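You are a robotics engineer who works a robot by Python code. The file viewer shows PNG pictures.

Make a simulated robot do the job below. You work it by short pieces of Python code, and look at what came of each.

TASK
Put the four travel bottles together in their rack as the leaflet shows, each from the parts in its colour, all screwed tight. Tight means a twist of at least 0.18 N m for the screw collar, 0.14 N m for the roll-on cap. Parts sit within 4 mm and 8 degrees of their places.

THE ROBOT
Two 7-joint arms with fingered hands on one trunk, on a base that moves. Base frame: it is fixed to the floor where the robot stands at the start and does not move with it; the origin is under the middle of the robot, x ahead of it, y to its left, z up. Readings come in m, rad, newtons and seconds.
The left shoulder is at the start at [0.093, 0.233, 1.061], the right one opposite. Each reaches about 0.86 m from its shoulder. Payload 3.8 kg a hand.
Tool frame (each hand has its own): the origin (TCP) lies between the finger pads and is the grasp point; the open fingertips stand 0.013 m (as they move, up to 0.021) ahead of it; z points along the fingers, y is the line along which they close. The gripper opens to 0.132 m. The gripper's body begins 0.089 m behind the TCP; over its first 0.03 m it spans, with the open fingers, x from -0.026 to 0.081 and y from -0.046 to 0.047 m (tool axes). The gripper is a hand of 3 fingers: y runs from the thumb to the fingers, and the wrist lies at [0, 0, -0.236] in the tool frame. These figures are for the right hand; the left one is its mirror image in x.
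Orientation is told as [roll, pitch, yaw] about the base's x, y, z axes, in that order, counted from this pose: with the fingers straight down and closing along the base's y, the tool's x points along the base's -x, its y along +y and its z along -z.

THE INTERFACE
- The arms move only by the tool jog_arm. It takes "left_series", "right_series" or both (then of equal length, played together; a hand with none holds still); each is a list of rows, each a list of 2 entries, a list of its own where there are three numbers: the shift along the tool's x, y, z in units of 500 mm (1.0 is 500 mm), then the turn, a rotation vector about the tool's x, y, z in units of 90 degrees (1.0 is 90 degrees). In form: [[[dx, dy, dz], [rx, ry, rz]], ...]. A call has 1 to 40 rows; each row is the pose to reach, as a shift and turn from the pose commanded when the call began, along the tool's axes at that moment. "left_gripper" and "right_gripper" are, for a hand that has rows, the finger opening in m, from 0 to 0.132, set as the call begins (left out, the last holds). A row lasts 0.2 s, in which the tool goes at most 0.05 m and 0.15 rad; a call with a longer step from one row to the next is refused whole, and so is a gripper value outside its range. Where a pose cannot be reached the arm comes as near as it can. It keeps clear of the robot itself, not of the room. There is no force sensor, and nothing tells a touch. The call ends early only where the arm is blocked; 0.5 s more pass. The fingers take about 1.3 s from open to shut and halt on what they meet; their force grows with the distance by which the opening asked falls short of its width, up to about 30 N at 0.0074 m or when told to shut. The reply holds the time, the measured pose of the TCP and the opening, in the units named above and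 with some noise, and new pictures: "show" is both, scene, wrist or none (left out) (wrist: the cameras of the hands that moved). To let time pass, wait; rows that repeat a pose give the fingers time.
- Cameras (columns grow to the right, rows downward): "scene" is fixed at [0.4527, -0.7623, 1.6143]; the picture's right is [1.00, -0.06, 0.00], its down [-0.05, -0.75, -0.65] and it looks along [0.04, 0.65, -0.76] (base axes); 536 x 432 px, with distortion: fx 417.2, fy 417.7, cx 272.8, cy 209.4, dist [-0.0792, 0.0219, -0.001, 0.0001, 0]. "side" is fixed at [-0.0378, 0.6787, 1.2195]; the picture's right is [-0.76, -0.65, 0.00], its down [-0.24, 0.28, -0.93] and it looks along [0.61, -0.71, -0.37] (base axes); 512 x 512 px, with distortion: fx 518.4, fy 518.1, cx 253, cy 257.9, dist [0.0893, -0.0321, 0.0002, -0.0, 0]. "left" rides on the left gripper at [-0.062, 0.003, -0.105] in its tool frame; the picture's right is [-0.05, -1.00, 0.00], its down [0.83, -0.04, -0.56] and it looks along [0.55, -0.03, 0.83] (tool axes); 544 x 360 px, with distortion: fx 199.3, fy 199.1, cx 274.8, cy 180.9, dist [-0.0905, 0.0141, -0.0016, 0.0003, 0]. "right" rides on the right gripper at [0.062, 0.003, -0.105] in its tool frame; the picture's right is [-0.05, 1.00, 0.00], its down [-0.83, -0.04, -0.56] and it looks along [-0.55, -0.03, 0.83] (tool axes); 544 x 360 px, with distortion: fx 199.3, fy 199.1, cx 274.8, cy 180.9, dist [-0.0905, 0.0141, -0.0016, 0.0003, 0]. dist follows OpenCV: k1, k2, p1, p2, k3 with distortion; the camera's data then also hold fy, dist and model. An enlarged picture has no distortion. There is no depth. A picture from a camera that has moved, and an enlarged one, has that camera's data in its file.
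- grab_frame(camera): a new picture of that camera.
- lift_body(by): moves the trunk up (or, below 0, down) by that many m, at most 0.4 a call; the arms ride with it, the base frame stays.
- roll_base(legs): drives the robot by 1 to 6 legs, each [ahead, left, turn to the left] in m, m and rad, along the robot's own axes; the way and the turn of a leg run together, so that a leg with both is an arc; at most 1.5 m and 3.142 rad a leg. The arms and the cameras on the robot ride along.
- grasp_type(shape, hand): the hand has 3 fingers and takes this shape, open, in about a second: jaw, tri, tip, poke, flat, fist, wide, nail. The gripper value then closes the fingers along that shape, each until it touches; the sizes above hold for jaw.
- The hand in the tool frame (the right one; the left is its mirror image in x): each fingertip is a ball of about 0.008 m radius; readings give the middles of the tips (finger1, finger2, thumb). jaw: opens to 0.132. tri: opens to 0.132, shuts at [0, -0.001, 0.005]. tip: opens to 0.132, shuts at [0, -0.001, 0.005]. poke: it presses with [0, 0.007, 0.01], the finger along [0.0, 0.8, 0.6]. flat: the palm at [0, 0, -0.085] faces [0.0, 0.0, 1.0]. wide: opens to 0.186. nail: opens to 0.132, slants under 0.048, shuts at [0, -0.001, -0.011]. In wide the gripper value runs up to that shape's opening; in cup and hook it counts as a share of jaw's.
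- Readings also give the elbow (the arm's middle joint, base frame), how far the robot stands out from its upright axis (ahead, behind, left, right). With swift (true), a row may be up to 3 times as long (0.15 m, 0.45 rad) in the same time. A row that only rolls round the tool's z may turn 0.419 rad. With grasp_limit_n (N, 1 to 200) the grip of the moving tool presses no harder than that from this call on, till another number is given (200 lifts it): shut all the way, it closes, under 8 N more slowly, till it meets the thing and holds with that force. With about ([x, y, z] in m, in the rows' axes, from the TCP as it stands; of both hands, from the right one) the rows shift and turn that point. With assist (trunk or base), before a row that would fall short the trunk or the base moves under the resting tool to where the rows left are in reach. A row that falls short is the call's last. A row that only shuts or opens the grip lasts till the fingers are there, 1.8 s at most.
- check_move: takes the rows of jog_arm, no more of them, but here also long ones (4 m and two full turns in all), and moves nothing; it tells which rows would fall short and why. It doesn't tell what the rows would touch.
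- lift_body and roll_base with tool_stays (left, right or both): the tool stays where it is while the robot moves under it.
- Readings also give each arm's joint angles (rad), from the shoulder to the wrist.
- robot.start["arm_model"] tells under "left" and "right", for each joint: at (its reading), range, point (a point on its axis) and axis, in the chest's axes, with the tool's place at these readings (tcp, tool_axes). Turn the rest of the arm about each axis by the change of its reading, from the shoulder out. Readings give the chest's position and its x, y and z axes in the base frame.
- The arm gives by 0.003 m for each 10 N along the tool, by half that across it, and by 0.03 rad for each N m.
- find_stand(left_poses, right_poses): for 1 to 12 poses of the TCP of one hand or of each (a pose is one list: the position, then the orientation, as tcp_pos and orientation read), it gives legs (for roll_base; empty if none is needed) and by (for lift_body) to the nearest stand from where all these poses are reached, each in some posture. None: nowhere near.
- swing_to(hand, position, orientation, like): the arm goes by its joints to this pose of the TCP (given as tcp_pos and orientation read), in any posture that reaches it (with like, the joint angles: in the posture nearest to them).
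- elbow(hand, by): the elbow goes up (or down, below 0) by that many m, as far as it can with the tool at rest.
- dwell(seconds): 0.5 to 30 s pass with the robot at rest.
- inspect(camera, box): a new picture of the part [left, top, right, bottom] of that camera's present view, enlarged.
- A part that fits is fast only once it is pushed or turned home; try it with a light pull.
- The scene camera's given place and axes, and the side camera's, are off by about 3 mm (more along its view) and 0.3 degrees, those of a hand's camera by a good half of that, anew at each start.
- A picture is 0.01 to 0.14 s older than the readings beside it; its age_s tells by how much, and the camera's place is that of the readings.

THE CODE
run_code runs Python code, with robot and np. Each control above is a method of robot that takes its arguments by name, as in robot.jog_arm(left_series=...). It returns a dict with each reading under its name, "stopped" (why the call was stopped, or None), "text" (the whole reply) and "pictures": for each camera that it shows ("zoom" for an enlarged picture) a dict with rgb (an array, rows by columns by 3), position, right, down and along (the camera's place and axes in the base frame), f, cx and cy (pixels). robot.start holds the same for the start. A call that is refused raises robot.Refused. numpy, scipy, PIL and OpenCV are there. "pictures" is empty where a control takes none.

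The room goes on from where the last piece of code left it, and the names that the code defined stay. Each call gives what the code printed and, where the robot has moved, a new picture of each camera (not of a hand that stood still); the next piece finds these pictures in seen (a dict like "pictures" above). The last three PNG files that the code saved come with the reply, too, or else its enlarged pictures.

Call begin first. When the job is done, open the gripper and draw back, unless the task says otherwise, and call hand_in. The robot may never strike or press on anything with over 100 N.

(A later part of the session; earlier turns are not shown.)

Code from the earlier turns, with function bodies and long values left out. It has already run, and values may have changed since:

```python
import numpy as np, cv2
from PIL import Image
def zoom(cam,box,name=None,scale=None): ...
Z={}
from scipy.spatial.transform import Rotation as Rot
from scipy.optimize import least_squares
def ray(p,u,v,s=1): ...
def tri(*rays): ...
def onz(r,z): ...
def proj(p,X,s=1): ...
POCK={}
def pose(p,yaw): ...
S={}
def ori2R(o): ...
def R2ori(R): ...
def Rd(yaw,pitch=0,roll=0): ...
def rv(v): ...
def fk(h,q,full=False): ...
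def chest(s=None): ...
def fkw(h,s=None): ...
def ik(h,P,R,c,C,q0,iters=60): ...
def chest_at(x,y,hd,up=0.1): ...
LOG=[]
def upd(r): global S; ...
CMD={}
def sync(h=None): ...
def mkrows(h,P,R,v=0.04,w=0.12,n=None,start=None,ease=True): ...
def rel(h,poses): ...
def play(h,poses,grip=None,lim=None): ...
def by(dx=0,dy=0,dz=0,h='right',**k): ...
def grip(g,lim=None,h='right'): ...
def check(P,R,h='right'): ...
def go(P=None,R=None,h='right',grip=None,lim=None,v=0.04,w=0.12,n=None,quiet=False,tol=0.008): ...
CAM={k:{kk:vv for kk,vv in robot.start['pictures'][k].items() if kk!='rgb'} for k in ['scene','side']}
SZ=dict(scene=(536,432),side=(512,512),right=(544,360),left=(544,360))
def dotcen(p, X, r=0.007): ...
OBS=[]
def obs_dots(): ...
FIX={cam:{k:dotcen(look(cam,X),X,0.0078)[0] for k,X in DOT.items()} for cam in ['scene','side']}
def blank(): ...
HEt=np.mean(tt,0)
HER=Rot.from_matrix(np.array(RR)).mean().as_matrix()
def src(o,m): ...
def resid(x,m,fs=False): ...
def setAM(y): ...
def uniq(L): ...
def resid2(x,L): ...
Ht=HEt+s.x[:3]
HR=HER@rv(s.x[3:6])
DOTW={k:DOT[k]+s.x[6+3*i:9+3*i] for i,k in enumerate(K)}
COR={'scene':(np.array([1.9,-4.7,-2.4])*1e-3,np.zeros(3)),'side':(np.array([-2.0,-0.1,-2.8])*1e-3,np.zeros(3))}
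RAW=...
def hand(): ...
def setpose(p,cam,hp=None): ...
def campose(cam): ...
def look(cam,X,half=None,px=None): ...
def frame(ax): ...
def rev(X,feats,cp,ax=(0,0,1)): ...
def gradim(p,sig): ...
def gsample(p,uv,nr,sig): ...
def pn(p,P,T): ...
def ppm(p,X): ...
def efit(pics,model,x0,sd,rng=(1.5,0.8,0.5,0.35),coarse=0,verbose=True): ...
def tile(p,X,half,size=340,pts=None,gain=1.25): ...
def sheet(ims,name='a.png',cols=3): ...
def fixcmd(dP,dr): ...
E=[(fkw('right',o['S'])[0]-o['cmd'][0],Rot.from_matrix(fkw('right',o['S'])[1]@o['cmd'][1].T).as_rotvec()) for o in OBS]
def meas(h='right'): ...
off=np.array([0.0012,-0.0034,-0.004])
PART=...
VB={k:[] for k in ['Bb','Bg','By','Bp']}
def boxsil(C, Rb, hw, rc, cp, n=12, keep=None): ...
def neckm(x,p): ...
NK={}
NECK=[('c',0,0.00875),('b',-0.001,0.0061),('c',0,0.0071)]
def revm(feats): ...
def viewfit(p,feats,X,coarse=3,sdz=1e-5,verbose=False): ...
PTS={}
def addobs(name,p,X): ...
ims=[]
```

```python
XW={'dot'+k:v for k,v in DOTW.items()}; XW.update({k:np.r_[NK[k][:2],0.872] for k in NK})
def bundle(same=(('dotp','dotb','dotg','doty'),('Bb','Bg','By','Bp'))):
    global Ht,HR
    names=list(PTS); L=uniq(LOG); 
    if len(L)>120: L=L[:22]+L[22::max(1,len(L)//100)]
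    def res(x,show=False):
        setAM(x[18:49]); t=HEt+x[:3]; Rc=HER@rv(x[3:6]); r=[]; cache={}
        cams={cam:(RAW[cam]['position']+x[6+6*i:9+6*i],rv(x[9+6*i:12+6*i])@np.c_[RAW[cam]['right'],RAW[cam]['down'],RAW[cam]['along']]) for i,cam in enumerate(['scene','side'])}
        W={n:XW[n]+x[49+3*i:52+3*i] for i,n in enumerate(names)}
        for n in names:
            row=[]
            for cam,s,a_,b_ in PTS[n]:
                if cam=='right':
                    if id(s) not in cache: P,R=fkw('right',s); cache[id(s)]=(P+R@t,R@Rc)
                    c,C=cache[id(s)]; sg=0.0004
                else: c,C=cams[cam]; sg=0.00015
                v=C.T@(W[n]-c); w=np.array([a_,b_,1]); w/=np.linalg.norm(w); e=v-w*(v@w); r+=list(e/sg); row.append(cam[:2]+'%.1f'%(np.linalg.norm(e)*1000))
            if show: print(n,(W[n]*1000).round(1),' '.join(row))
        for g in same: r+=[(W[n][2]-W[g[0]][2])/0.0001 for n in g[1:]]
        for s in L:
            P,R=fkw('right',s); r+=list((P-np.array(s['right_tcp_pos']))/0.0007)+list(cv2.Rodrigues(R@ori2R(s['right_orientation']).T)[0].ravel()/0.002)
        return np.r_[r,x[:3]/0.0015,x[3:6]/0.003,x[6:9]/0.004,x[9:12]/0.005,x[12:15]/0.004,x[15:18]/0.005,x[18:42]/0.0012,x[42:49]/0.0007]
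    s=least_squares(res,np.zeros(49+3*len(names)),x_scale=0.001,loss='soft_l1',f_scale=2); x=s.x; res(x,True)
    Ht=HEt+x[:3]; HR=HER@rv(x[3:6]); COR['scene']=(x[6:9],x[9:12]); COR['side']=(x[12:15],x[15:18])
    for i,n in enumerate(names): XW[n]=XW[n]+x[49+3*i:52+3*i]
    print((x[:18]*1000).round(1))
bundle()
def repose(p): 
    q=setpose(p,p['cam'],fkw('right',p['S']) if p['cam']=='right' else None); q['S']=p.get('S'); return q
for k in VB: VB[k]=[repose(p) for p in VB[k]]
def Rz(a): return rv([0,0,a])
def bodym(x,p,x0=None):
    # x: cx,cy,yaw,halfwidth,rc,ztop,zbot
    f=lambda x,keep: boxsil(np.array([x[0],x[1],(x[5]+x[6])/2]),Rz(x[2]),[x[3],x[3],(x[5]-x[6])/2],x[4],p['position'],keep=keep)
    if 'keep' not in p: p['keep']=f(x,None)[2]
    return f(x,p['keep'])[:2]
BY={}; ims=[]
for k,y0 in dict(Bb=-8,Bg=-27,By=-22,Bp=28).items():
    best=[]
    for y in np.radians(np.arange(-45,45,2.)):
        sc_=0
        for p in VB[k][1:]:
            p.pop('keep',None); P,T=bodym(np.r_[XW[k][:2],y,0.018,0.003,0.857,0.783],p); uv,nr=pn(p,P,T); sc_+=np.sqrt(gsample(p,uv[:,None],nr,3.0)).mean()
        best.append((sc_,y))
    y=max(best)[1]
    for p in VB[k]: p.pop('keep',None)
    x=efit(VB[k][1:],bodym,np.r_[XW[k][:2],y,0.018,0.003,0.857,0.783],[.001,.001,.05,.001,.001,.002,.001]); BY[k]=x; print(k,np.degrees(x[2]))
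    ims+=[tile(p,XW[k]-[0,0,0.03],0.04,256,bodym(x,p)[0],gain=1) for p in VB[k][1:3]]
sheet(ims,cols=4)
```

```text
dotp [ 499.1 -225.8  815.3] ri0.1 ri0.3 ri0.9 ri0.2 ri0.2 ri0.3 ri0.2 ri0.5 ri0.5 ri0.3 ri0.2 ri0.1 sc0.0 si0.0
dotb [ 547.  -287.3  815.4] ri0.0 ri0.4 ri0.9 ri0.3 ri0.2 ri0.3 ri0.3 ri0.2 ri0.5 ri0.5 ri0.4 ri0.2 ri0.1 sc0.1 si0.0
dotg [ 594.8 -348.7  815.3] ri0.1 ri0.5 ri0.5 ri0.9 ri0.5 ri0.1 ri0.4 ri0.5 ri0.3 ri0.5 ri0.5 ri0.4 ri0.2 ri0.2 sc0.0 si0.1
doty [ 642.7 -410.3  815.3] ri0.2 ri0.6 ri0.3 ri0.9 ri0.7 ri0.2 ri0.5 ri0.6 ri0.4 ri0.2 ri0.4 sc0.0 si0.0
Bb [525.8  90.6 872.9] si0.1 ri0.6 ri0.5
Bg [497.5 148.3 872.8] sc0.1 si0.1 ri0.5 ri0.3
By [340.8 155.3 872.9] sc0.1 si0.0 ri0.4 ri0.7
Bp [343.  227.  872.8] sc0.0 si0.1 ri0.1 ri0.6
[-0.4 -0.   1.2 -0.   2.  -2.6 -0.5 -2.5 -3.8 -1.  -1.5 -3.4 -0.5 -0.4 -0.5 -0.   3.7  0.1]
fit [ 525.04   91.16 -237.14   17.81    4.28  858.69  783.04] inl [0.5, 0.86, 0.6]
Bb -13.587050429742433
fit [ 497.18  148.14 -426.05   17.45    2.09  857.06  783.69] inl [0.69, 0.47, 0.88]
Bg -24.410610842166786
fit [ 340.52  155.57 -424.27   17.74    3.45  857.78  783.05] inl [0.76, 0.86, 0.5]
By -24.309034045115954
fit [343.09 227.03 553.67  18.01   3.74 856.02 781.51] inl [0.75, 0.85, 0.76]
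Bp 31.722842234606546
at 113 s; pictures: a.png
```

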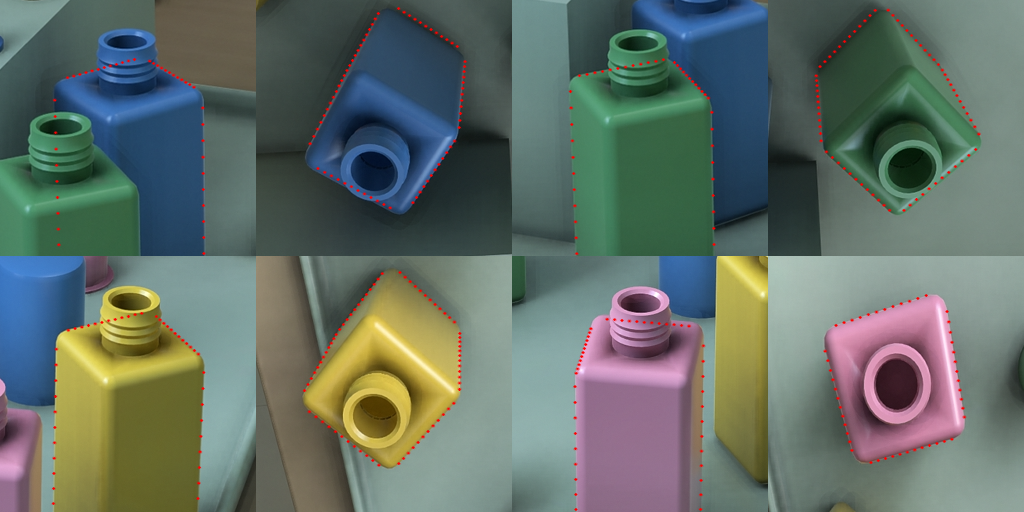

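```python
d=setpose(Z['d'],'scene'); RYAW=np.arctan2(*(XW['doty']-XW['dotp'])[[1,0]])+np.pi/2; print(np.degrees(RYAW))
def sq(C,yaw,h,sides=(0,1,2,3),n=14):
    P=[];T=[]
    for i in sides:
        Rr=Rz(yaw+i*np.pi/2); P.append(C+Rr[:,0]*h+np.outer(np.linspace(-.85,.85,n)*h,Rr[:,1])); T.append(np.tile(Rr[:,1],(n,1)))
    return np.vstack(P),np.vstack(T)
ims=[]
for k in 'pbgy':
    C=XW['dot'+k]+Rz(RYAW)[:,0]*0.034; C[2]=0.8150
    def pm(x,p):
        a=sq(np.r_[x[:2],0.8150],RYAW,x[2]); b=sq(np.r_[x[:2],0.8150-(x[2]-x[3])],RYAW,x[3],(0,1)); c_=sq(np.r_[x[:2],x[4]],RYAW,x[3],(0,1),6)
        return np.vstack([a[0],b[0],c_[0]]),np.vstack([a[1],b[1],c_[1]])
    x=efit([d],pm,np.r_[C[:2],0.0205,0.0188,0.788],[.001,.001,.001,.001,.003]); POCK[k]=np.r_[x[:2],0.815]; print((Rz(RYAW).T@(POCK[k]-XW['dot'+k])*1000).round(1))
    ims.append(tile(d,C,0.035,300,pm(x,d)[0]))
def rerr(R): return Rot.from_matrix(R@hand()[1].T).as_rotvec()
def servo(P,R=None,n=3,tol=0.0005,rtol=0.004,v=0.03,show=True,**k):
    # bring the measured (joint-based) pose to P,R by offsetting the command
    P=np.array(P,float); R=CMD['right'][1] if R is None else R
    go(P+OFF[0],rv(OFF[1])@R,v=v,quiet=True,**k)
    for i in range(n):
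        e=P-hand()[0]; er=rerr(R)
        if np.linalg.norm(e)<tol and np.linalg.norm(er)<rtol: break
        OFF[0]=OFF[0]+0.8*e; OFF[1]=np.clip(OFF[1]+0.6*er,-0.01,0.01); go(P+OFF[0],rv(OFF[1])@R,quiet=True)
    if show: print('servo',P,'err',((hand()[0]-P)*1000).round(1),(rerr(R)*1000).round(1),'off',(OFF[0]*1000).round(1),'it',i if n else 0)
OFF=[np.zeros(3),np.zeros(3)]
def go(P=None,R=None,h='right',grip=None,lim=None,v=0.04,w=0.12,n=None,quiet=False,tol=0.010):
    P=CMD[h][0] if P is None else np.array(P,float); R=CMD[h][1] if R is None else R
    r=play(h,mkrows(h,P,R,v,w,n),grip,lim)
    e=meas(h)[0]-P; er=Rot.from_matrix(meas(h)[1]@R.T).as_rotvec()
    if not quiet: print(h,'at',P,'err mm',(e*1000).round(1),'mrad',(er*1000).round(1),'open',S[h+'_opening'])
    if np.linalg.norm(e)>tol or np.linalg.norm(er)>0.06 or any('out of reach' in k for k in r):
        print(e,er,[(k,r[k]) for k in r if 'reach' in k],S[h+'_joint angles']); sync(h); raise RuntimeError('off target')
    return r
B=XW['By']; R=Rd(65.7)
servo([B[0],B[1],0.90],R,grip=0.056)
servo([B[0],B[1],0.845],R,v=0.015)
p=look('right',B-[0,0,0.02],0.05); X=viewfit(p,NECK,B,verbose=True); print(S['right_fingertips'])
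ims+=[tile(p,B-[0,0,0.02],0.045,300,rev(B,NECK,p['position'])[0],1),tile(look('side',B-[0,0,0.02],0.05),B-[0,0,0.02],0.045,300)]
sheet(ims)
```

```text
37.91248525570503
fit [ 525.57 -205.38   19.55   19.54  786.93] inl [0.92]
[33.5 -0.2 -0.3]
fit [ 573.4  -266.91   19.46   19.44  787.46] inl [0.82]
[33.3 -0.2 -0.4]
fit [ 621.04 -328.3    19.51   19.5   787.77] inl [0.91]
[33.2  0.  -0.3]
fit [ 668.83 -389.74   19.52   19.5   787.87] inl [0.95]
[33.2  0.1 -0.3]
servo [0.3408 0.1553 0.9   ] err [-0.8  0.1 -0.1] [-2.3 -0.8  1.9] off [0.  0.9 1.3] it 2
servo [0.3408 0.1553 0.845 ] err [-0.9  0.6  0.1] [-3.5 -7.2 -1. ] off [-0.6  0.7  1.6] it 2
fit [340.31 154.66 872.87] inl [0.83]
[[0.0121, 0.0357, 0.0048], [-0.0122, 0.0356, 0.0046], [-0.0005, -0.0371, 0.0045]]
at 121 s; pictures: scene, right, side, a.png
```

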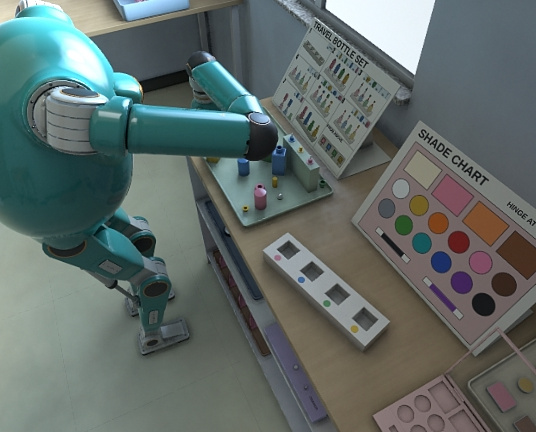

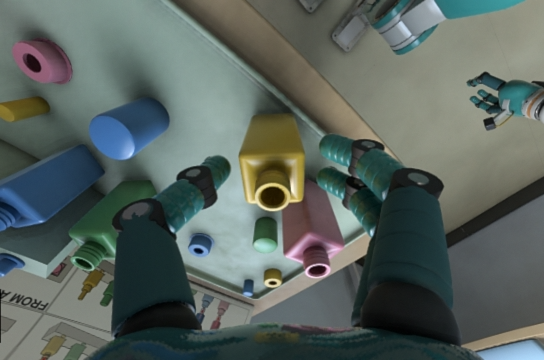

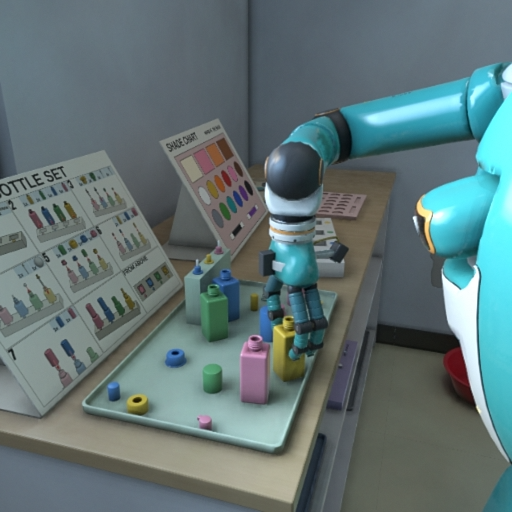

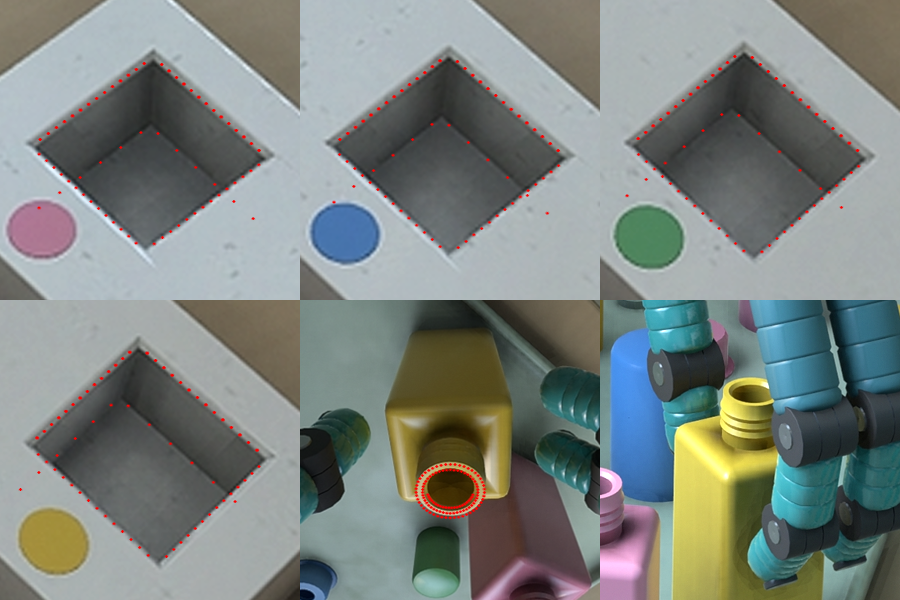

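```python
for k in 'pbgy': POCK[k]=XW['dot'+k]+Rz(RYAW)[:,0]*0.034; POCK[k][2]=0.815
grip(0.0,10)
print((hand()[0]-[B[0],B[1],0.845])*1000)
by(dz=0.01,v=0.005,quiet=True)
go([B[0],B[1],0.98],quiet=True)
servo([POCK['y'][0],POCK['y'][1],0.92],Rd(37.9),v=0.04,n=0)
servo([POCK['y'][0],POCK['y'][1],0.885],Rd(37.9),v=0.015)
print(S['right_opening'],S['right_fingertips'])
def botm(x,p):
    # x: bottom centre xyz, rotvec
    Rb=rv([x[3],x[4],0])@Rz(x[5]); f=lambda keep: boxsil(x[:3]+Rb[:,2]*0.037,Rb,[0.0178,0.0178,0.037],0.0035,p['position'],keep=keep)
    if 'keep' not in p: p['keep']=f(None)[2]
    a=f(p['keep']); 
    if p['cam']=='right':
        b=rev(x[:3]+Rb[:,2]*0.0898,NECK,p['position'],Rb[:,2]); return np.vstack([a[0],b[0]]),np.vstack([a[1],b[1]])
    return a[:2]
def heldbottle(k,dz,yaw=None):
    P,R=hand(); X=P-[0,0,dz]
    pics=[look('right',X+[0,0,0.05],0.06),look('scene',X+[0,0,0.03],0.06),look('side',X+[0,0,0.03],0.06)]
    x=efit(pics,botm,np.r_[X,0,0,RYAW if yaw is None else yaw],[.002,.002,.001,.03,.03,.03],coarse=2,rng=(2,1.5,0.8,0.5))
    print('bottom-pocket mm',((x[:3]-POCK[k])*1000).round(1),'tilt deg',np.degrees(x[3:5]).round(1),'yaw',np.degrees(x[5]).round(1))
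    sheet([tile(p,X+[0,0,0.025],0.055,340,[(botm(x,p)[0],(255,0,0)),(sq(POCK[k],RYAW,0.0204)[0],(0,0,255))],1.1) for p in pics]); return x
x=heldbottle('y',0.062)
```

```text
open 0.0313 [[0.0119, 0.0242, 0.0044], [-0.0128, 0.0254, 0.0052], [0.0001, -0.0241, 0.0041]]
[-0.734  -0.7705 -0.3555]
servo [ 0.6695 -0.3894  0.92  ] err [-1.8  1.9  0.4] [ 0.7 -2.5 -1.3] off [-0.6  0.7  1.6] it 0
servo [ 0.6695 -0.3894  0.885 ] err [ 0.4  0.6 -0.5] [-2.9  0.4 -0.1] off [ 0.5 -0.   1. ] it 2
0.0312 [[0.0119, 0.0242, 0.0044], [-0.0119, 0.0242, 0.0053], [0.0001, -0.0241, 0.0041]]
fit [ 671.68 -387.89  822.66  -15.86   -5.07  668.47] inl [0.44, 0.85, 0.61]
bottom-pocket mm [2.1 1.5 7.7] tilt deg [-0.9 -0.3] yaw 38.3
at 132 s; pictures: scene, right, side, a.png
```

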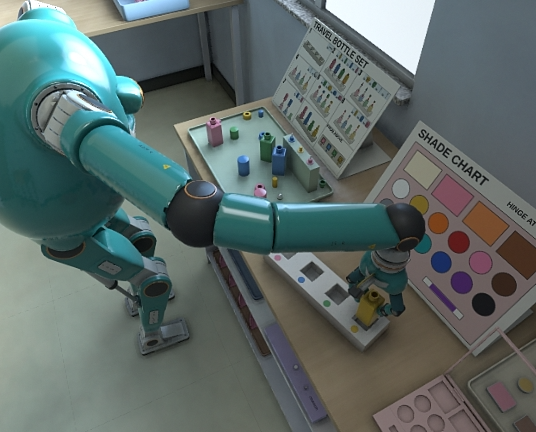

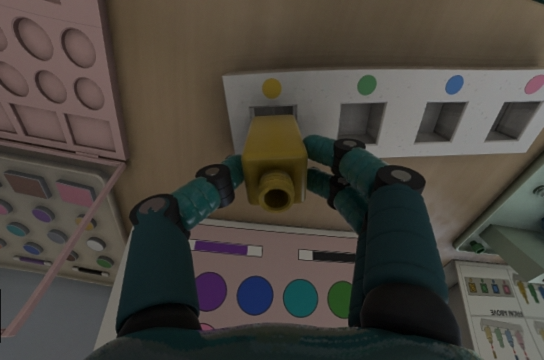

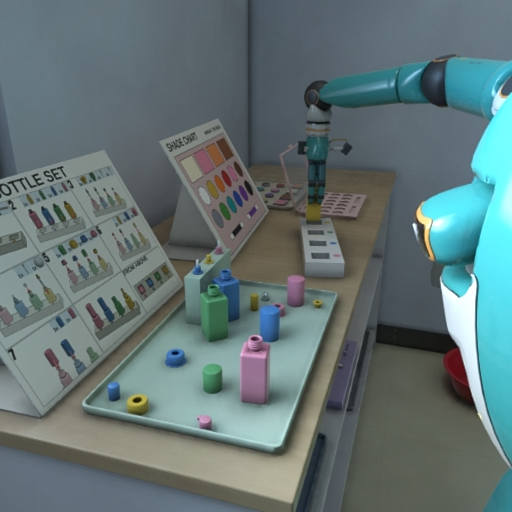

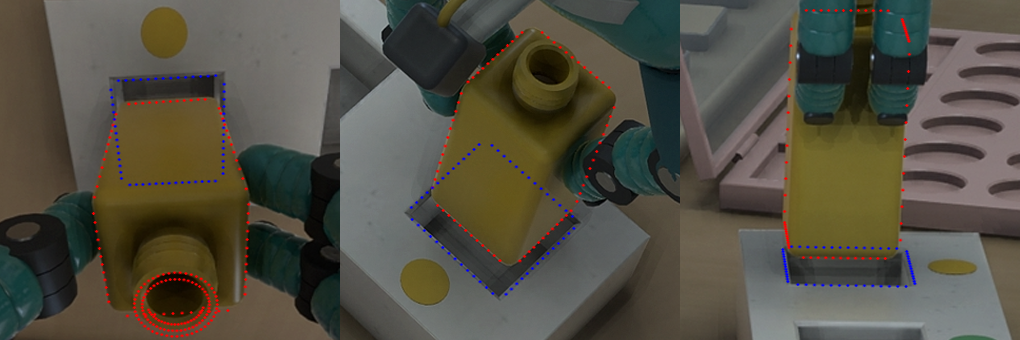

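```python
P=hand()[0]; servo(P+[-0.0020,-0.0013,-0.005],Rd(37.9),v=0.01)
x=heldbottle('y',0.062)
```

```text
servo [ 0.668  -0.3901  0.8795] err [0.1 1.5 0.5] [-5.9 -1.8 -1.1] off [ 0.6 -0.1  2.3] it 2
fit [ 670.48 -388.    817.53  -11.28   -0.39  655.64] inl [0.32, 0.86, 0.64]
bottom-pocket mm [0.9 1.4 2.5] tilt deg [-0.6 -0. ] yaw 37.6
at 134 s; pictures: scene, right, side, a.png
```

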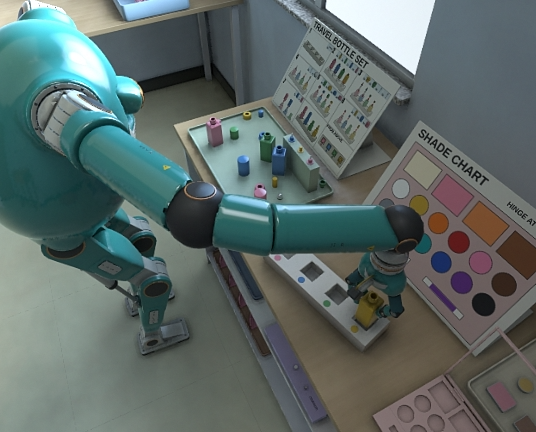

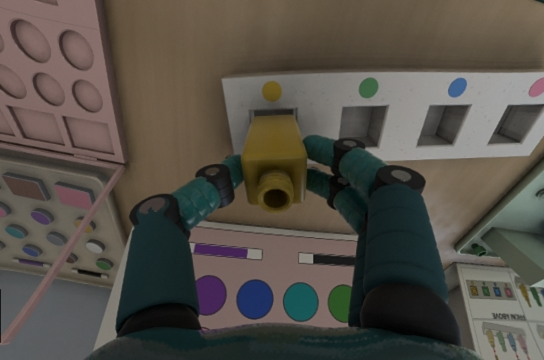

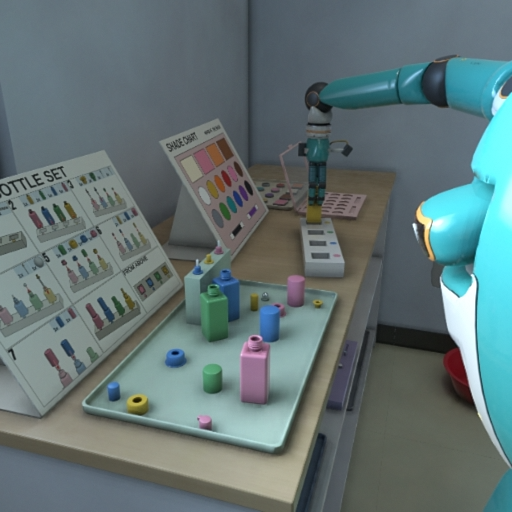

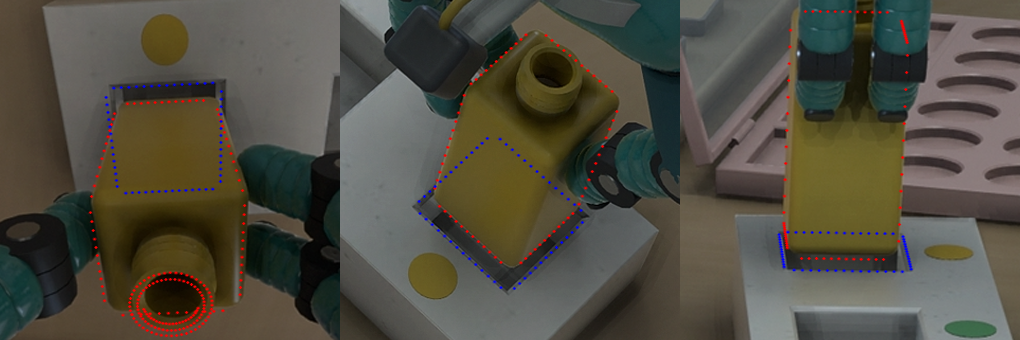

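```python
hp0=hand()
def camshift():
    p=look('right',XW['doty'],0.016); p=setpose(p,'right',hp0); q=dotcen(p,XW['doty'],0.0078); return -(q[1]-XW['doty'])[:2]*1000
ref=look('scene',hp0[0]+[0,0,-0.01],0.03)
def scshift():
    p=look('scene',hp0[0]+[0,0,-0.01],0.03); u,v=proj(p,hp0[0]+[0,0,0.01])[0].astype(int)
    a=cv2.cvtColor(ref['rgb'],cv2.COLOR_RGB2GRAY).astype(np.float32); b=cv2.cvtColor(p['rgb'],cv2.COLOR_RGB2GRAY).astype(np.float32)
    m=np.zeros(a.shape,np.uint8); m[v-45:v+45,u-35:u+35]=1
    W=cv2.findTransformECC(a,b,np.eye(2,3,dtype=np.float32),cv2.MOTION_TRANSLATION,(3,100,1e-5),m,3)[1]; return W[:,2]/ppm(p,hp0[0])
C0=CMD['right'][0].copy(); s0=camshift(); print(s0)
for dd in [(0,-.5),(0,-1),(0,-1.5),(0,-2),(0,-1.5),(0,-1),(-.5,-1),(-1,-1),(-1.5,-1),(-1,-1)]:
    go(C0+np.r_[dd,0]*1e-3,quiet=True)
    print(dd,'cam',(camshift()-s0).round(2),'scene',scshift().round(2),'fk',((hand()[0]-hp0[0])*1000).round(1),(rerr(hp0[1])*1000).round(1),'rd',((np.array(S['right_tcp_pos'])-hp0[0])*1000).round(1))
blank()
```

```text
[ 1.5533 -0.8075]
(0, -0.5) cam [-0.08  0.21] scene [-0.07 -0.01] fk [-0.  -1.   0.8] [1.1 1.  1.3] rd [ 1.  -1.5  1.8]
(0, -1) cam [-0.08 -0.65] scene [0.1  0.77] fk [ 0.2 -1.3  0.2] [0.6 0.8 0.9] rd [ 0.2 -1.9  0.9]
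(0, -1.5) cam [-0.28 -0.9 ] scene [0.02 0.96] fk [ 0.2 -2.3  1. ] [1.7 1.9 2.2] rd [ 0.2 -1.8  1.4]
(0, -2) cam [-0.07 -0.88] scene [0.22 0.7 ] fk [-0.3 -2.3  1. ] [ 1.8 -0.1  2.2] rd [ 1.1 -2.5  2.4]
(0, -1.5) cam [-0.01 -0.89] scene [0.29 0.67] fk [-0.3 -2.3  1. ] [ 1.8 -0.1  2.2] rd [ 1.2 -2.6  2.5]
(0, -1) cam [ 0.   -0.95] scene [0.31 0.72] fk [ 0.2 -2.3  1. ] [1.7 1.9 2.2] rd [ 1.2 -2.6  2.5]
(-0.5, -1) cam [-0.59 -0.87] scene [-0.4   0.79] fk [-1.  -2.3  0.4] [3.  0.5 1.7] rd [-0.2 -2.7  1.7]
(-1, -1) cam [-1.54 -0.76] scene [-1.36  0.82] fk [-1.3 -1.9  1. ] [2.  2.9 2.6] rd [-1.7 -1.5  2.2]
(-1.5, -1) cam [-1.92 -0.61] scene [-1.77  0.74] fk [-1.3 -1.9  1. ] [2.1 2.8 0.6] rd [-1.6 -1.6  2.2]
(-1, -1) cam [-1.96 -0.87] scene [-1.75  0.94] fk [-1.3 -1.9  1. ] [2.1 2.9 0.6] rd [-1.7 -1.7  2.3]
at 137 s; pictures: scene, side, a.png
```

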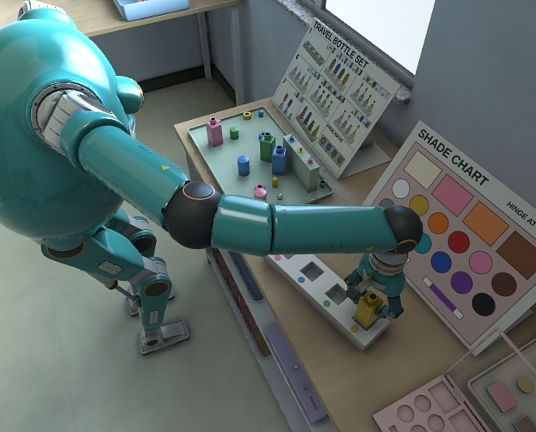

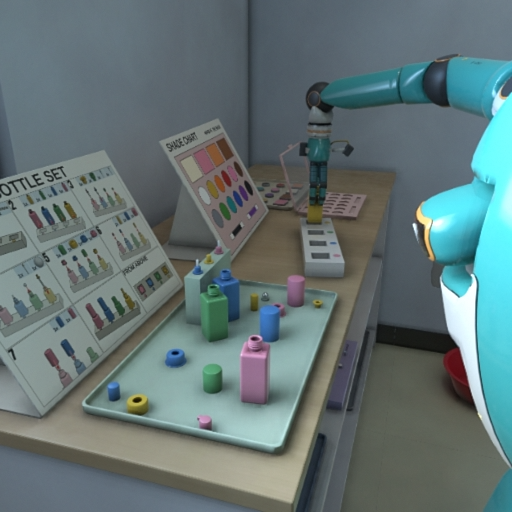

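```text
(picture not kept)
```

```python
def lag(): return ((hand()[0]+np.array(S['right_tcp_pos']))/2-CMD['right'][0])*1000
def descend(total,step=0.003,maxlag=2.0,base=None,v=0.003,show=True):
    base=lag() if base is None else base; done=0; out=[]
    while done<total-1e-6:
        s=min(step,total-done); by(dz=-s,v=v,quiet=True,tol=0.02); done+=s; l=lag()-base; out.append('%.1f:%s'%(done*1000,np.round(l,1)))
        if l[2]>maxlag: out.append('CONTACT'); break
    if show: print(' '.join(out))
    return done,l
by(dx=0.0003,dy=0.0001,dz=0.003,quiet=True); by(dz=-0.003,quiet=True)
descend(0.036,0.004,2.0)
print(hand()[0])
sheet([tile(look(c,POCK['y']+[0,0,0.02],0.05),POCK['y']+[0,0,0.02],0.05,340) for c in ['right','scene','side']])
```

```text
4.0:[ 0.3  0.3 -0.1] 8.0:[-0.7  0.8 -0.9] 12.0:[-0.4  1.2 -0.1] 16.0:[-1.6  0.6 -1.1] 20.0:[-0.4  1.3 -1.5] 24.0:[-0.5  1.4 -0.6] 28.0:[-1.   2.4 -1.3] 32.0:[ 0.2  1.8 -0.9] 36.0:[0.3 0.8 2.9] CONTACT
[ 0.6683 -0.3909  0.8478]
at 145 s; pictures: scene, right, side, a.png
```

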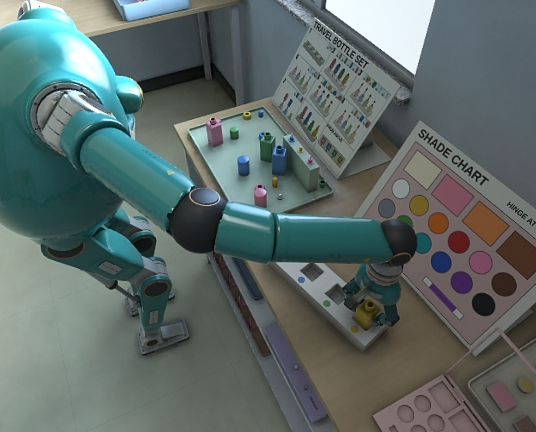

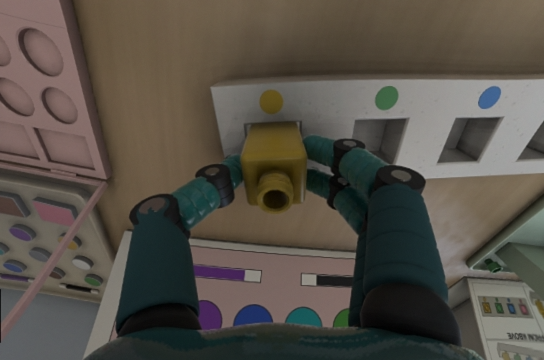

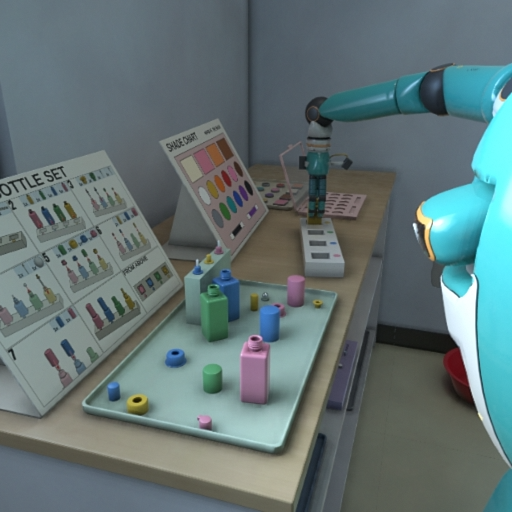

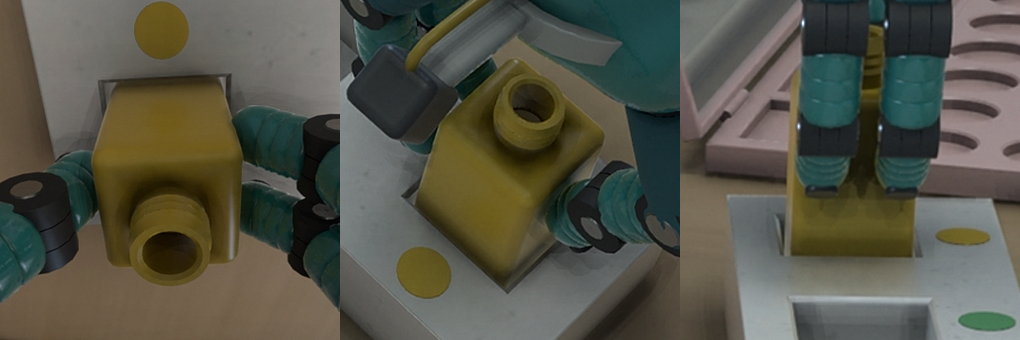

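```python
by(dz=0.003,quiet=True); grip(0.056); by(dz=0.02,v=0.01,quiet=True); by(dz=0.10,quiet=True)
def at(P,R=None,**k):
    k.setdefault('quiet',True); return go(np.array(P,float)+OFF[0],R,**k)
OFF[0]=np.array([0,0,0.001])
def pickbottle(k,yaw,z=0.845,op=0.054,lim=10):
    B=XW['B'+k]; R=Rd(yaw)
    at([B[0],B[1],0.97],R,grip=op); at([B[0],B[1],0.905],R,v=0.03)
    p=look('right',B,0.02); X=viewfit(p,NECK,B,verbose=True)
    e=X-hand()[0]; print('neck from tcp',(e*1000).round(1))
    by(e[0],e[1],0,quiet=True); by(dz=z-0.905,v=0.015,quiet=True)
    p=look('right',B,0.03); X=viewfit(p,NECK,B,verbose=True); print('neck from tcp',((X-hand()[0])*1000).round(1))
    return p
p=pickbottle('g',-24.4)
X=XW['Bg']-[0,0,0.02]
sheet([tile(look(c,X,0.06),X,0.06,340) for c in ['right','side']])
```

```text
open 0.0555 [[0.012, 0.036, 0.0051], [-0.0117, 0.0354, 0.0046], [0.0004, -0.0364, 0.0038]]
fit [496.1  148.02 872.84] inl [0.89]
neck from tcp [ -0.9   1.3 -30.5]
fit [494.86 148.72 872.84] inl [0.56]
neck from tcp [ 0.1 -0.9 29.7]
at 156 s; pictures: scene, right, side, a.png
```

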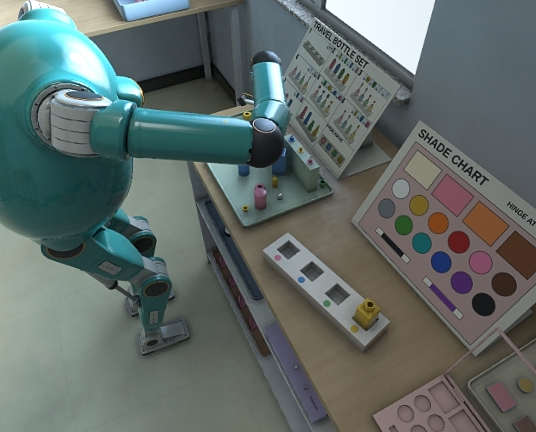

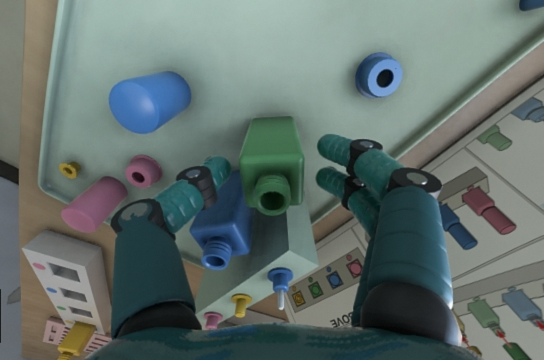

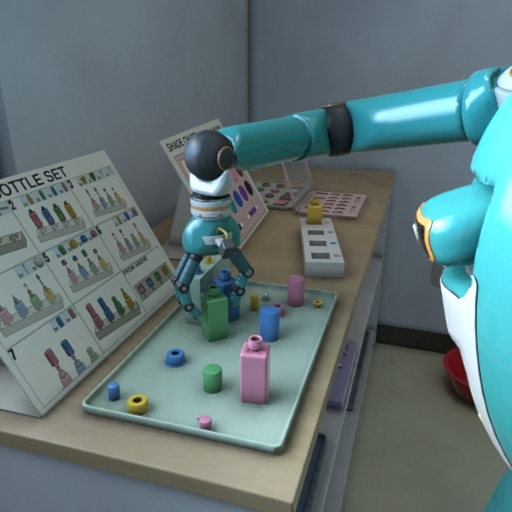

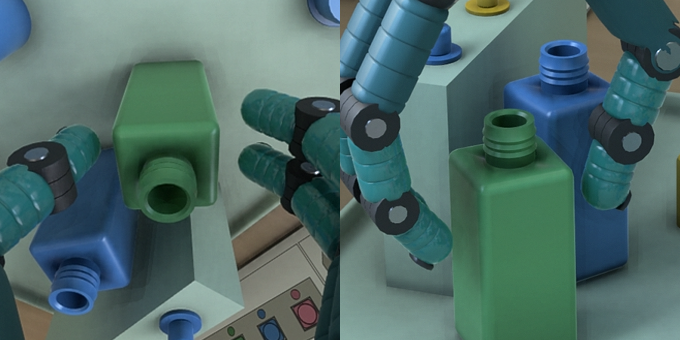

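```python
def botm(x,p):
    Rb=rv([x[3],x[4],0])@Rz(x[5]); f=lambda keep: boxsil(x[:3]+Rb[:,2]*0.036,Rb,[0.0178,0.0178,0.036],0.0035,p['position'],keep=keep)
    if 'keep' not in p: p['keep']=f(None)[2]
    return f(p['keep'])[:2]
def wreg(k):
    # wrist pose shifted so that the rack dot k is where it is known to be
    P,R=hand(); p=look('right',XW['dot'+k],0.016); q=dotcen(p,XW['dot'+k],0.0078)
    if q is None: print('no dot'); return P,R
    return P-(q[1]-XW['dot'+k]),R
def heldbottle(k,dz,yaw=None):
    hp=wreg(k); P,R=hp; X=P-[0,0,dz]
    pics=[setpose(look('right',X+[0,0,0.05],0.06),'right',hp),look('scene',X+[0,0,0.03],0.06),look('side',X+[0,0,0.03],0.06)]
    x=efit(pics,botm,np.r_[X,0,0,RYAW if yaw is None else yaw],[.002,.002,.002,.03,.03,.03],coarse=2,rng=(2,1.5,0.8,0.5))
    print('bottom-pocket mm',((x[:3]-POCK[k])*1000).round(1),'tilt deg',np.degrees(x[3:5]).round(1),'yaw',np.degrees(x[5]).round(1))
    sheet([tile(p,X+[0,0,0.015],0.045,300,[(botm(x,p)[0],(255,0,0)),(sq(POCK[k],RYAW,0.0204)[0],(0,0,255))],1.2) for p in pics]); return x
def nudge(dx,dy,dz=0,up=0.004,R=None):
    C=CMD['right'][0]+[dx,dy,dz]; R=CMD['right'][1] if R is None else R
    top=C.copy(); top[2]=max(C[2],CMD['right'][0][2])+up
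    a=mkrows('right',top,R,n=2,ease=False); b=mkrows('right',C,R,v=0.003,start=(top,R),ease=False)
    play('right',a+[a[-1]]+b)
grip(0.0,10); by(dz=0.01,v=0.005,quiet=True); by(dz=0.13,quiet=True)
at([POCK['g'][0],POCK['g'][1],0.975],Rd(37.9)); at([POCK['g'][0],POCK['g'][1],0.880],v=0.02)
x=heldbottle('g',0.058)
```

```text
open 0.033 [[0.0116, 0.0234, 0.0047], [-0.0124, 0.0225, 0.0045], [0.0, -0.0259, 0.0044]]
fit [ 624.41 -327.54  821.16  -27.25   -3.08  671.04] inl [0.71, 0.86, 0.35]
bottom-pocket mm [2.7 0.3 6.2] tilt deg [-1.6 -0.2] yaw 38.4
at 166 s; pictures: scene, right, side, a.png
```

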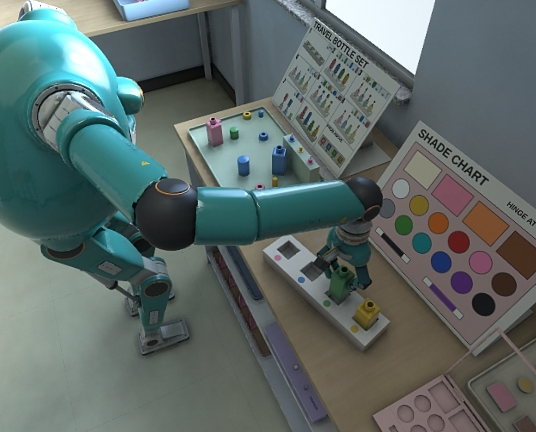

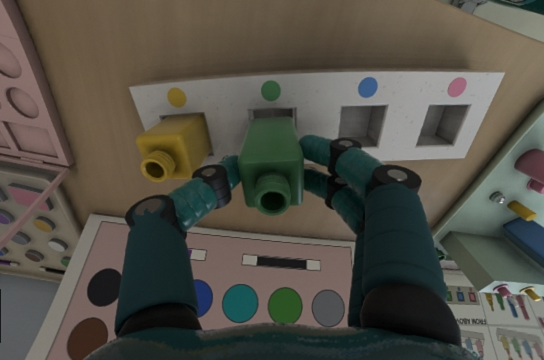

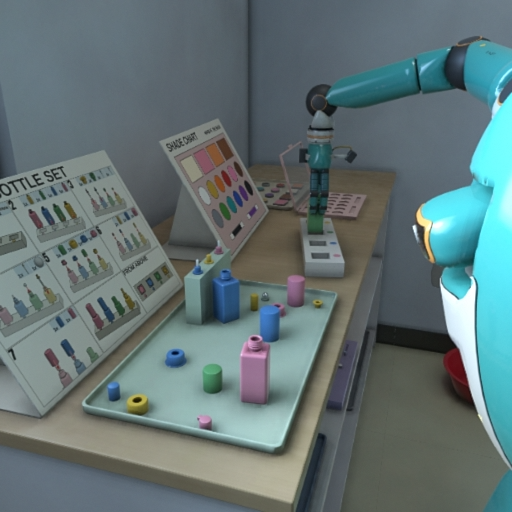

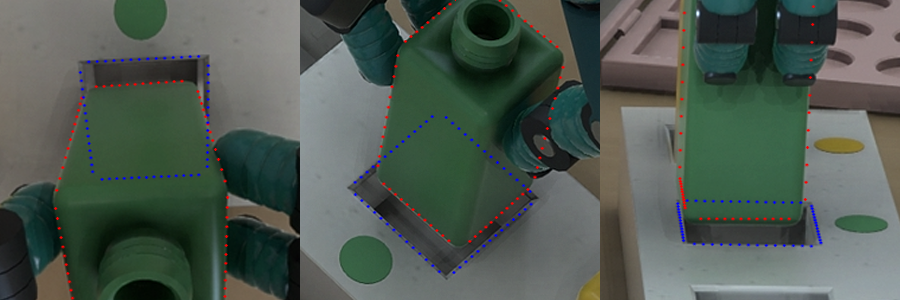

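```python
def fixbottle(k,x,gain=1.0,dz=-0.002):
    dR=rv([-x[3]*0.8,-x[4]*0.8,0])@Rz(RYAW-x[5]); P=hand()[0]
    newbot=P+dR@(x[:3]-P); e=(POCK[k]-newbot)*gain
    nudge(e[0],e[1],dz,R=dR@CMD['right'][1])
fixbottle('g',x,0.9)
x=heldbottle('g',0.058)
if np.linalg.norm((x[:3]-POCK['g'])[:2])<0.0014:
    descend(0.034,0.004,2.0); print(hand()[0])
```

```text
fit [ 622.8  -327.61  818.93    3.8    -2.2   661.81] inl [0.71, 0.62, 0.51]
bottom-pocket mm [1.1 0.2 3.9] tilt deg [ 0.2 -0.1] yaw 37.9
4.0:[0.6 1.1 2.1] CONTACT
[ 0.619  -0.3288  0.8772]
at 169 s; pictures: scene, right, side, a.png
```

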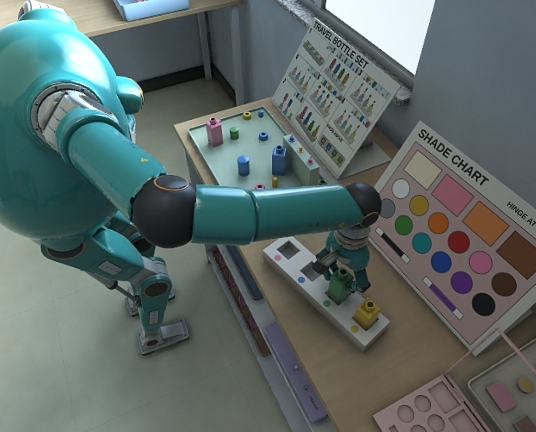

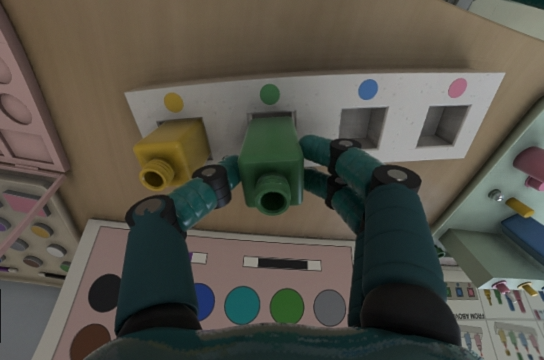

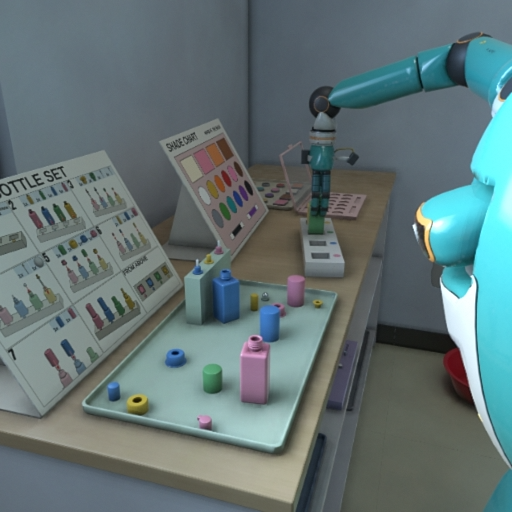

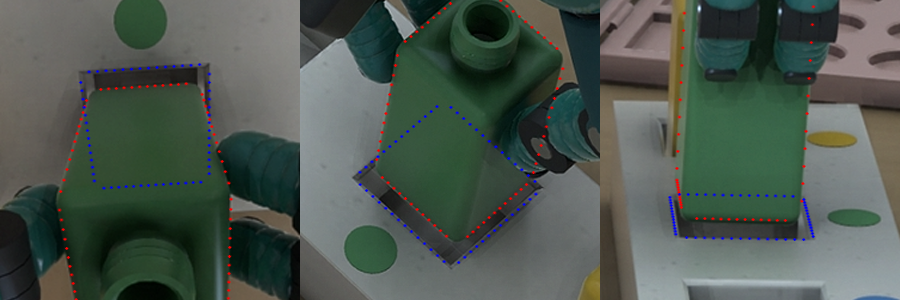

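```python
print(lag())
descend(0.032,0.004,2.8,base=np.array([0,0,-1.0])); print(hand()[0])
sheet([tile(look(c,POCK['g']+[0,0,0.02],0.05),POCK['g']+[0,0,0.02],0.05,300) for c in ['right','scene','side']])
```

```text
[-0.4169  0.6717  2.1726]
4.0:[-0.8  0.8  2.6] 8.0:[-0.2  0.6  1.7] 12.0:[-0.7  0.4  1.4] 16.0:[-0.4  0.   1.7] 20.0:[0.3 0.6 1.3] 24.0:[-0.7  0.5  1.6] 28.0:[0.2 0.4 2.9] CONTACT
[ 0.6196 -0.3291  0.8496]
at 175 s; pictures: scene, right, side, a.png
```

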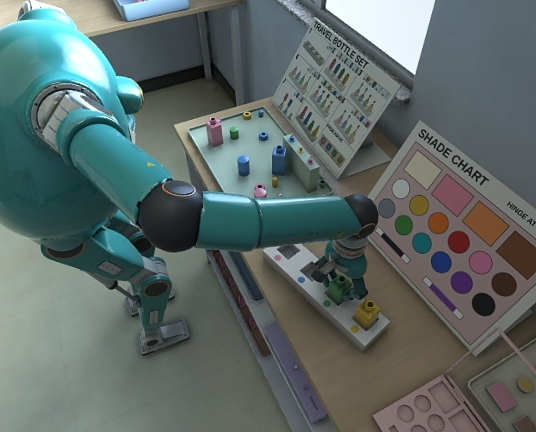

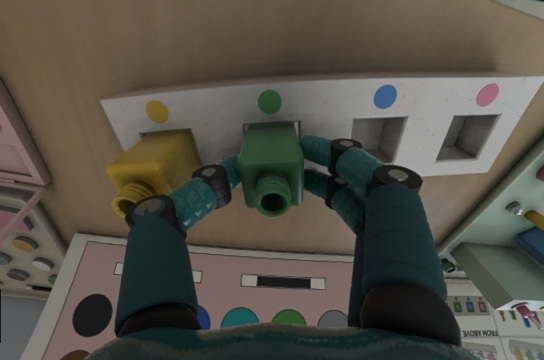

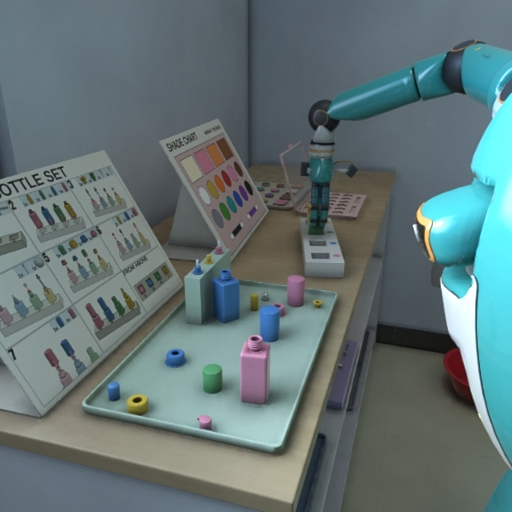

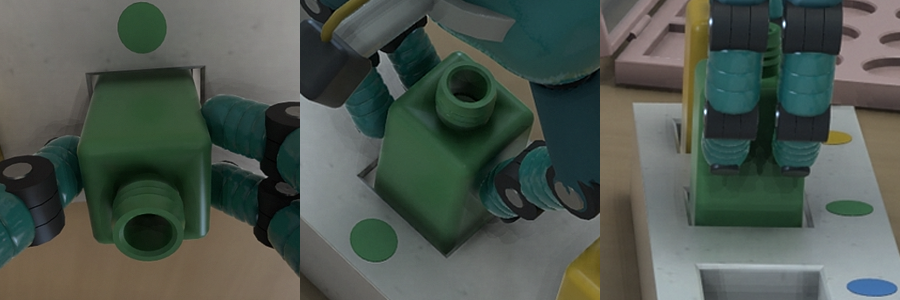

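```python
descend(0.002,0.002,2.8,base=np.array([0,0,0.5])); grip(0.046); by(dz=0.03,v=0.01,quiet=True); by(dz=0.095,quiet=True)
p=pickbottle('b',23,z=0.8715,op=0.036)
X=XW['Bb']-[0,0,0.0]
sheet([tile(look(c,X,0.04),X,0.04,340) for c in ['right','side']])
```

```text
2.0:[-0.3  0.6  2.6]
open 0.0459 [[0.012, 0.0305, 0.0056], [-0.0115, 0.0309, 0.006], [0.0003, -0.0311, 0.0038]]
fit [523.65  90.95 872.86] inl [0.99]
neck from tcp [ -0.6  -0.9 -32.3]
fit [523.58  90.92 872.86] inl [0.85]
neck from tcp [-0.6  0.5  2.4]
at 186 s; pictures: scene, right, side, a.png
```

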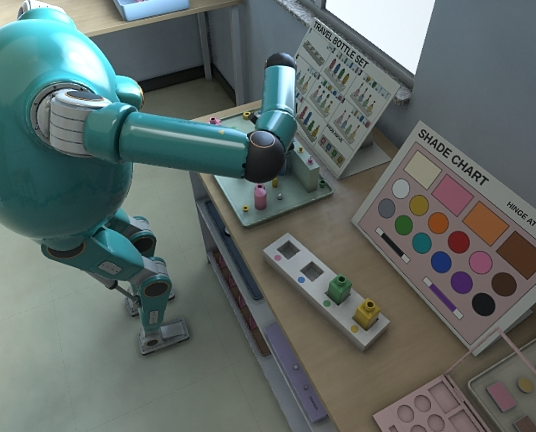

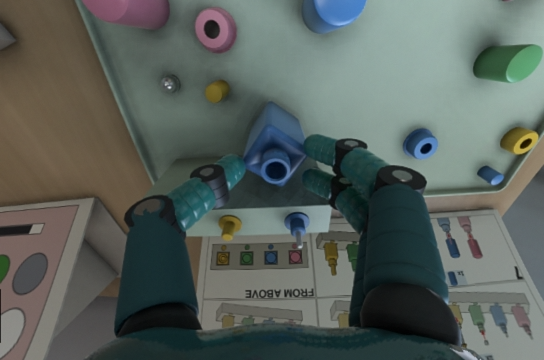

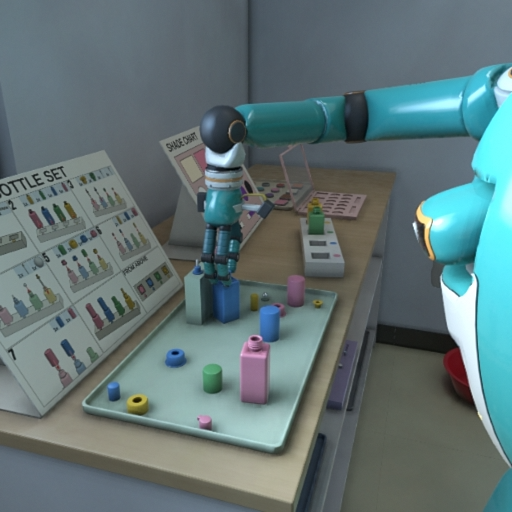

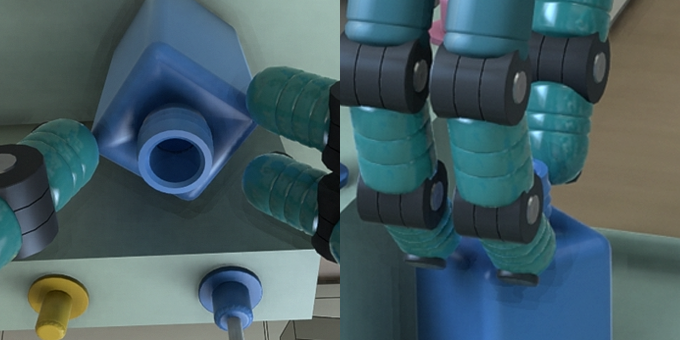

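```python
by(0.0002,-0.0012,0.0025,quiet=True); grip(0.0,10)
p=look('right',XW['Bb'],0.03); X=viewfit(p,NECK,XW['Bb'],verbose=True); print('in tool',(hand()[1].T@(X-hand()[0])*1000).round(1))
by(dz=0.01,v=0.005,quiet=True); by(-0.005,-0.002,0.03,quiet=True,v=0.015); by(dz=0.085,quiet=True)
at([POCK['b'][0],POCK['b'][1],0.995],Rd(23+51.5)); at([POCK['b'][0],POCK['b'][1],0.91],v=0.02)
x=heldbottle('b',0.088)
```

```text
open 0.0091 [[0.0114, 0.0107, 0.0056], [-0.0117, 0.0138, 0.0051], [0.0003, -0.0112, 0.0051]]
fit [522.73  93.61 872.86] inl [0.84]
in tool [-1.3  3.8 -0.1]
fit [ 572.71 -264.7   821.81  -27.95  -16.18  594.04] inl [0.74, 0.53, 0.86]
bottom-pocket mm [-1.1  1.7  6.8] tilt deg [-1.6 -0.9] yaw 34.0
at 197 s; pictures: scene, right, side, a.png
```

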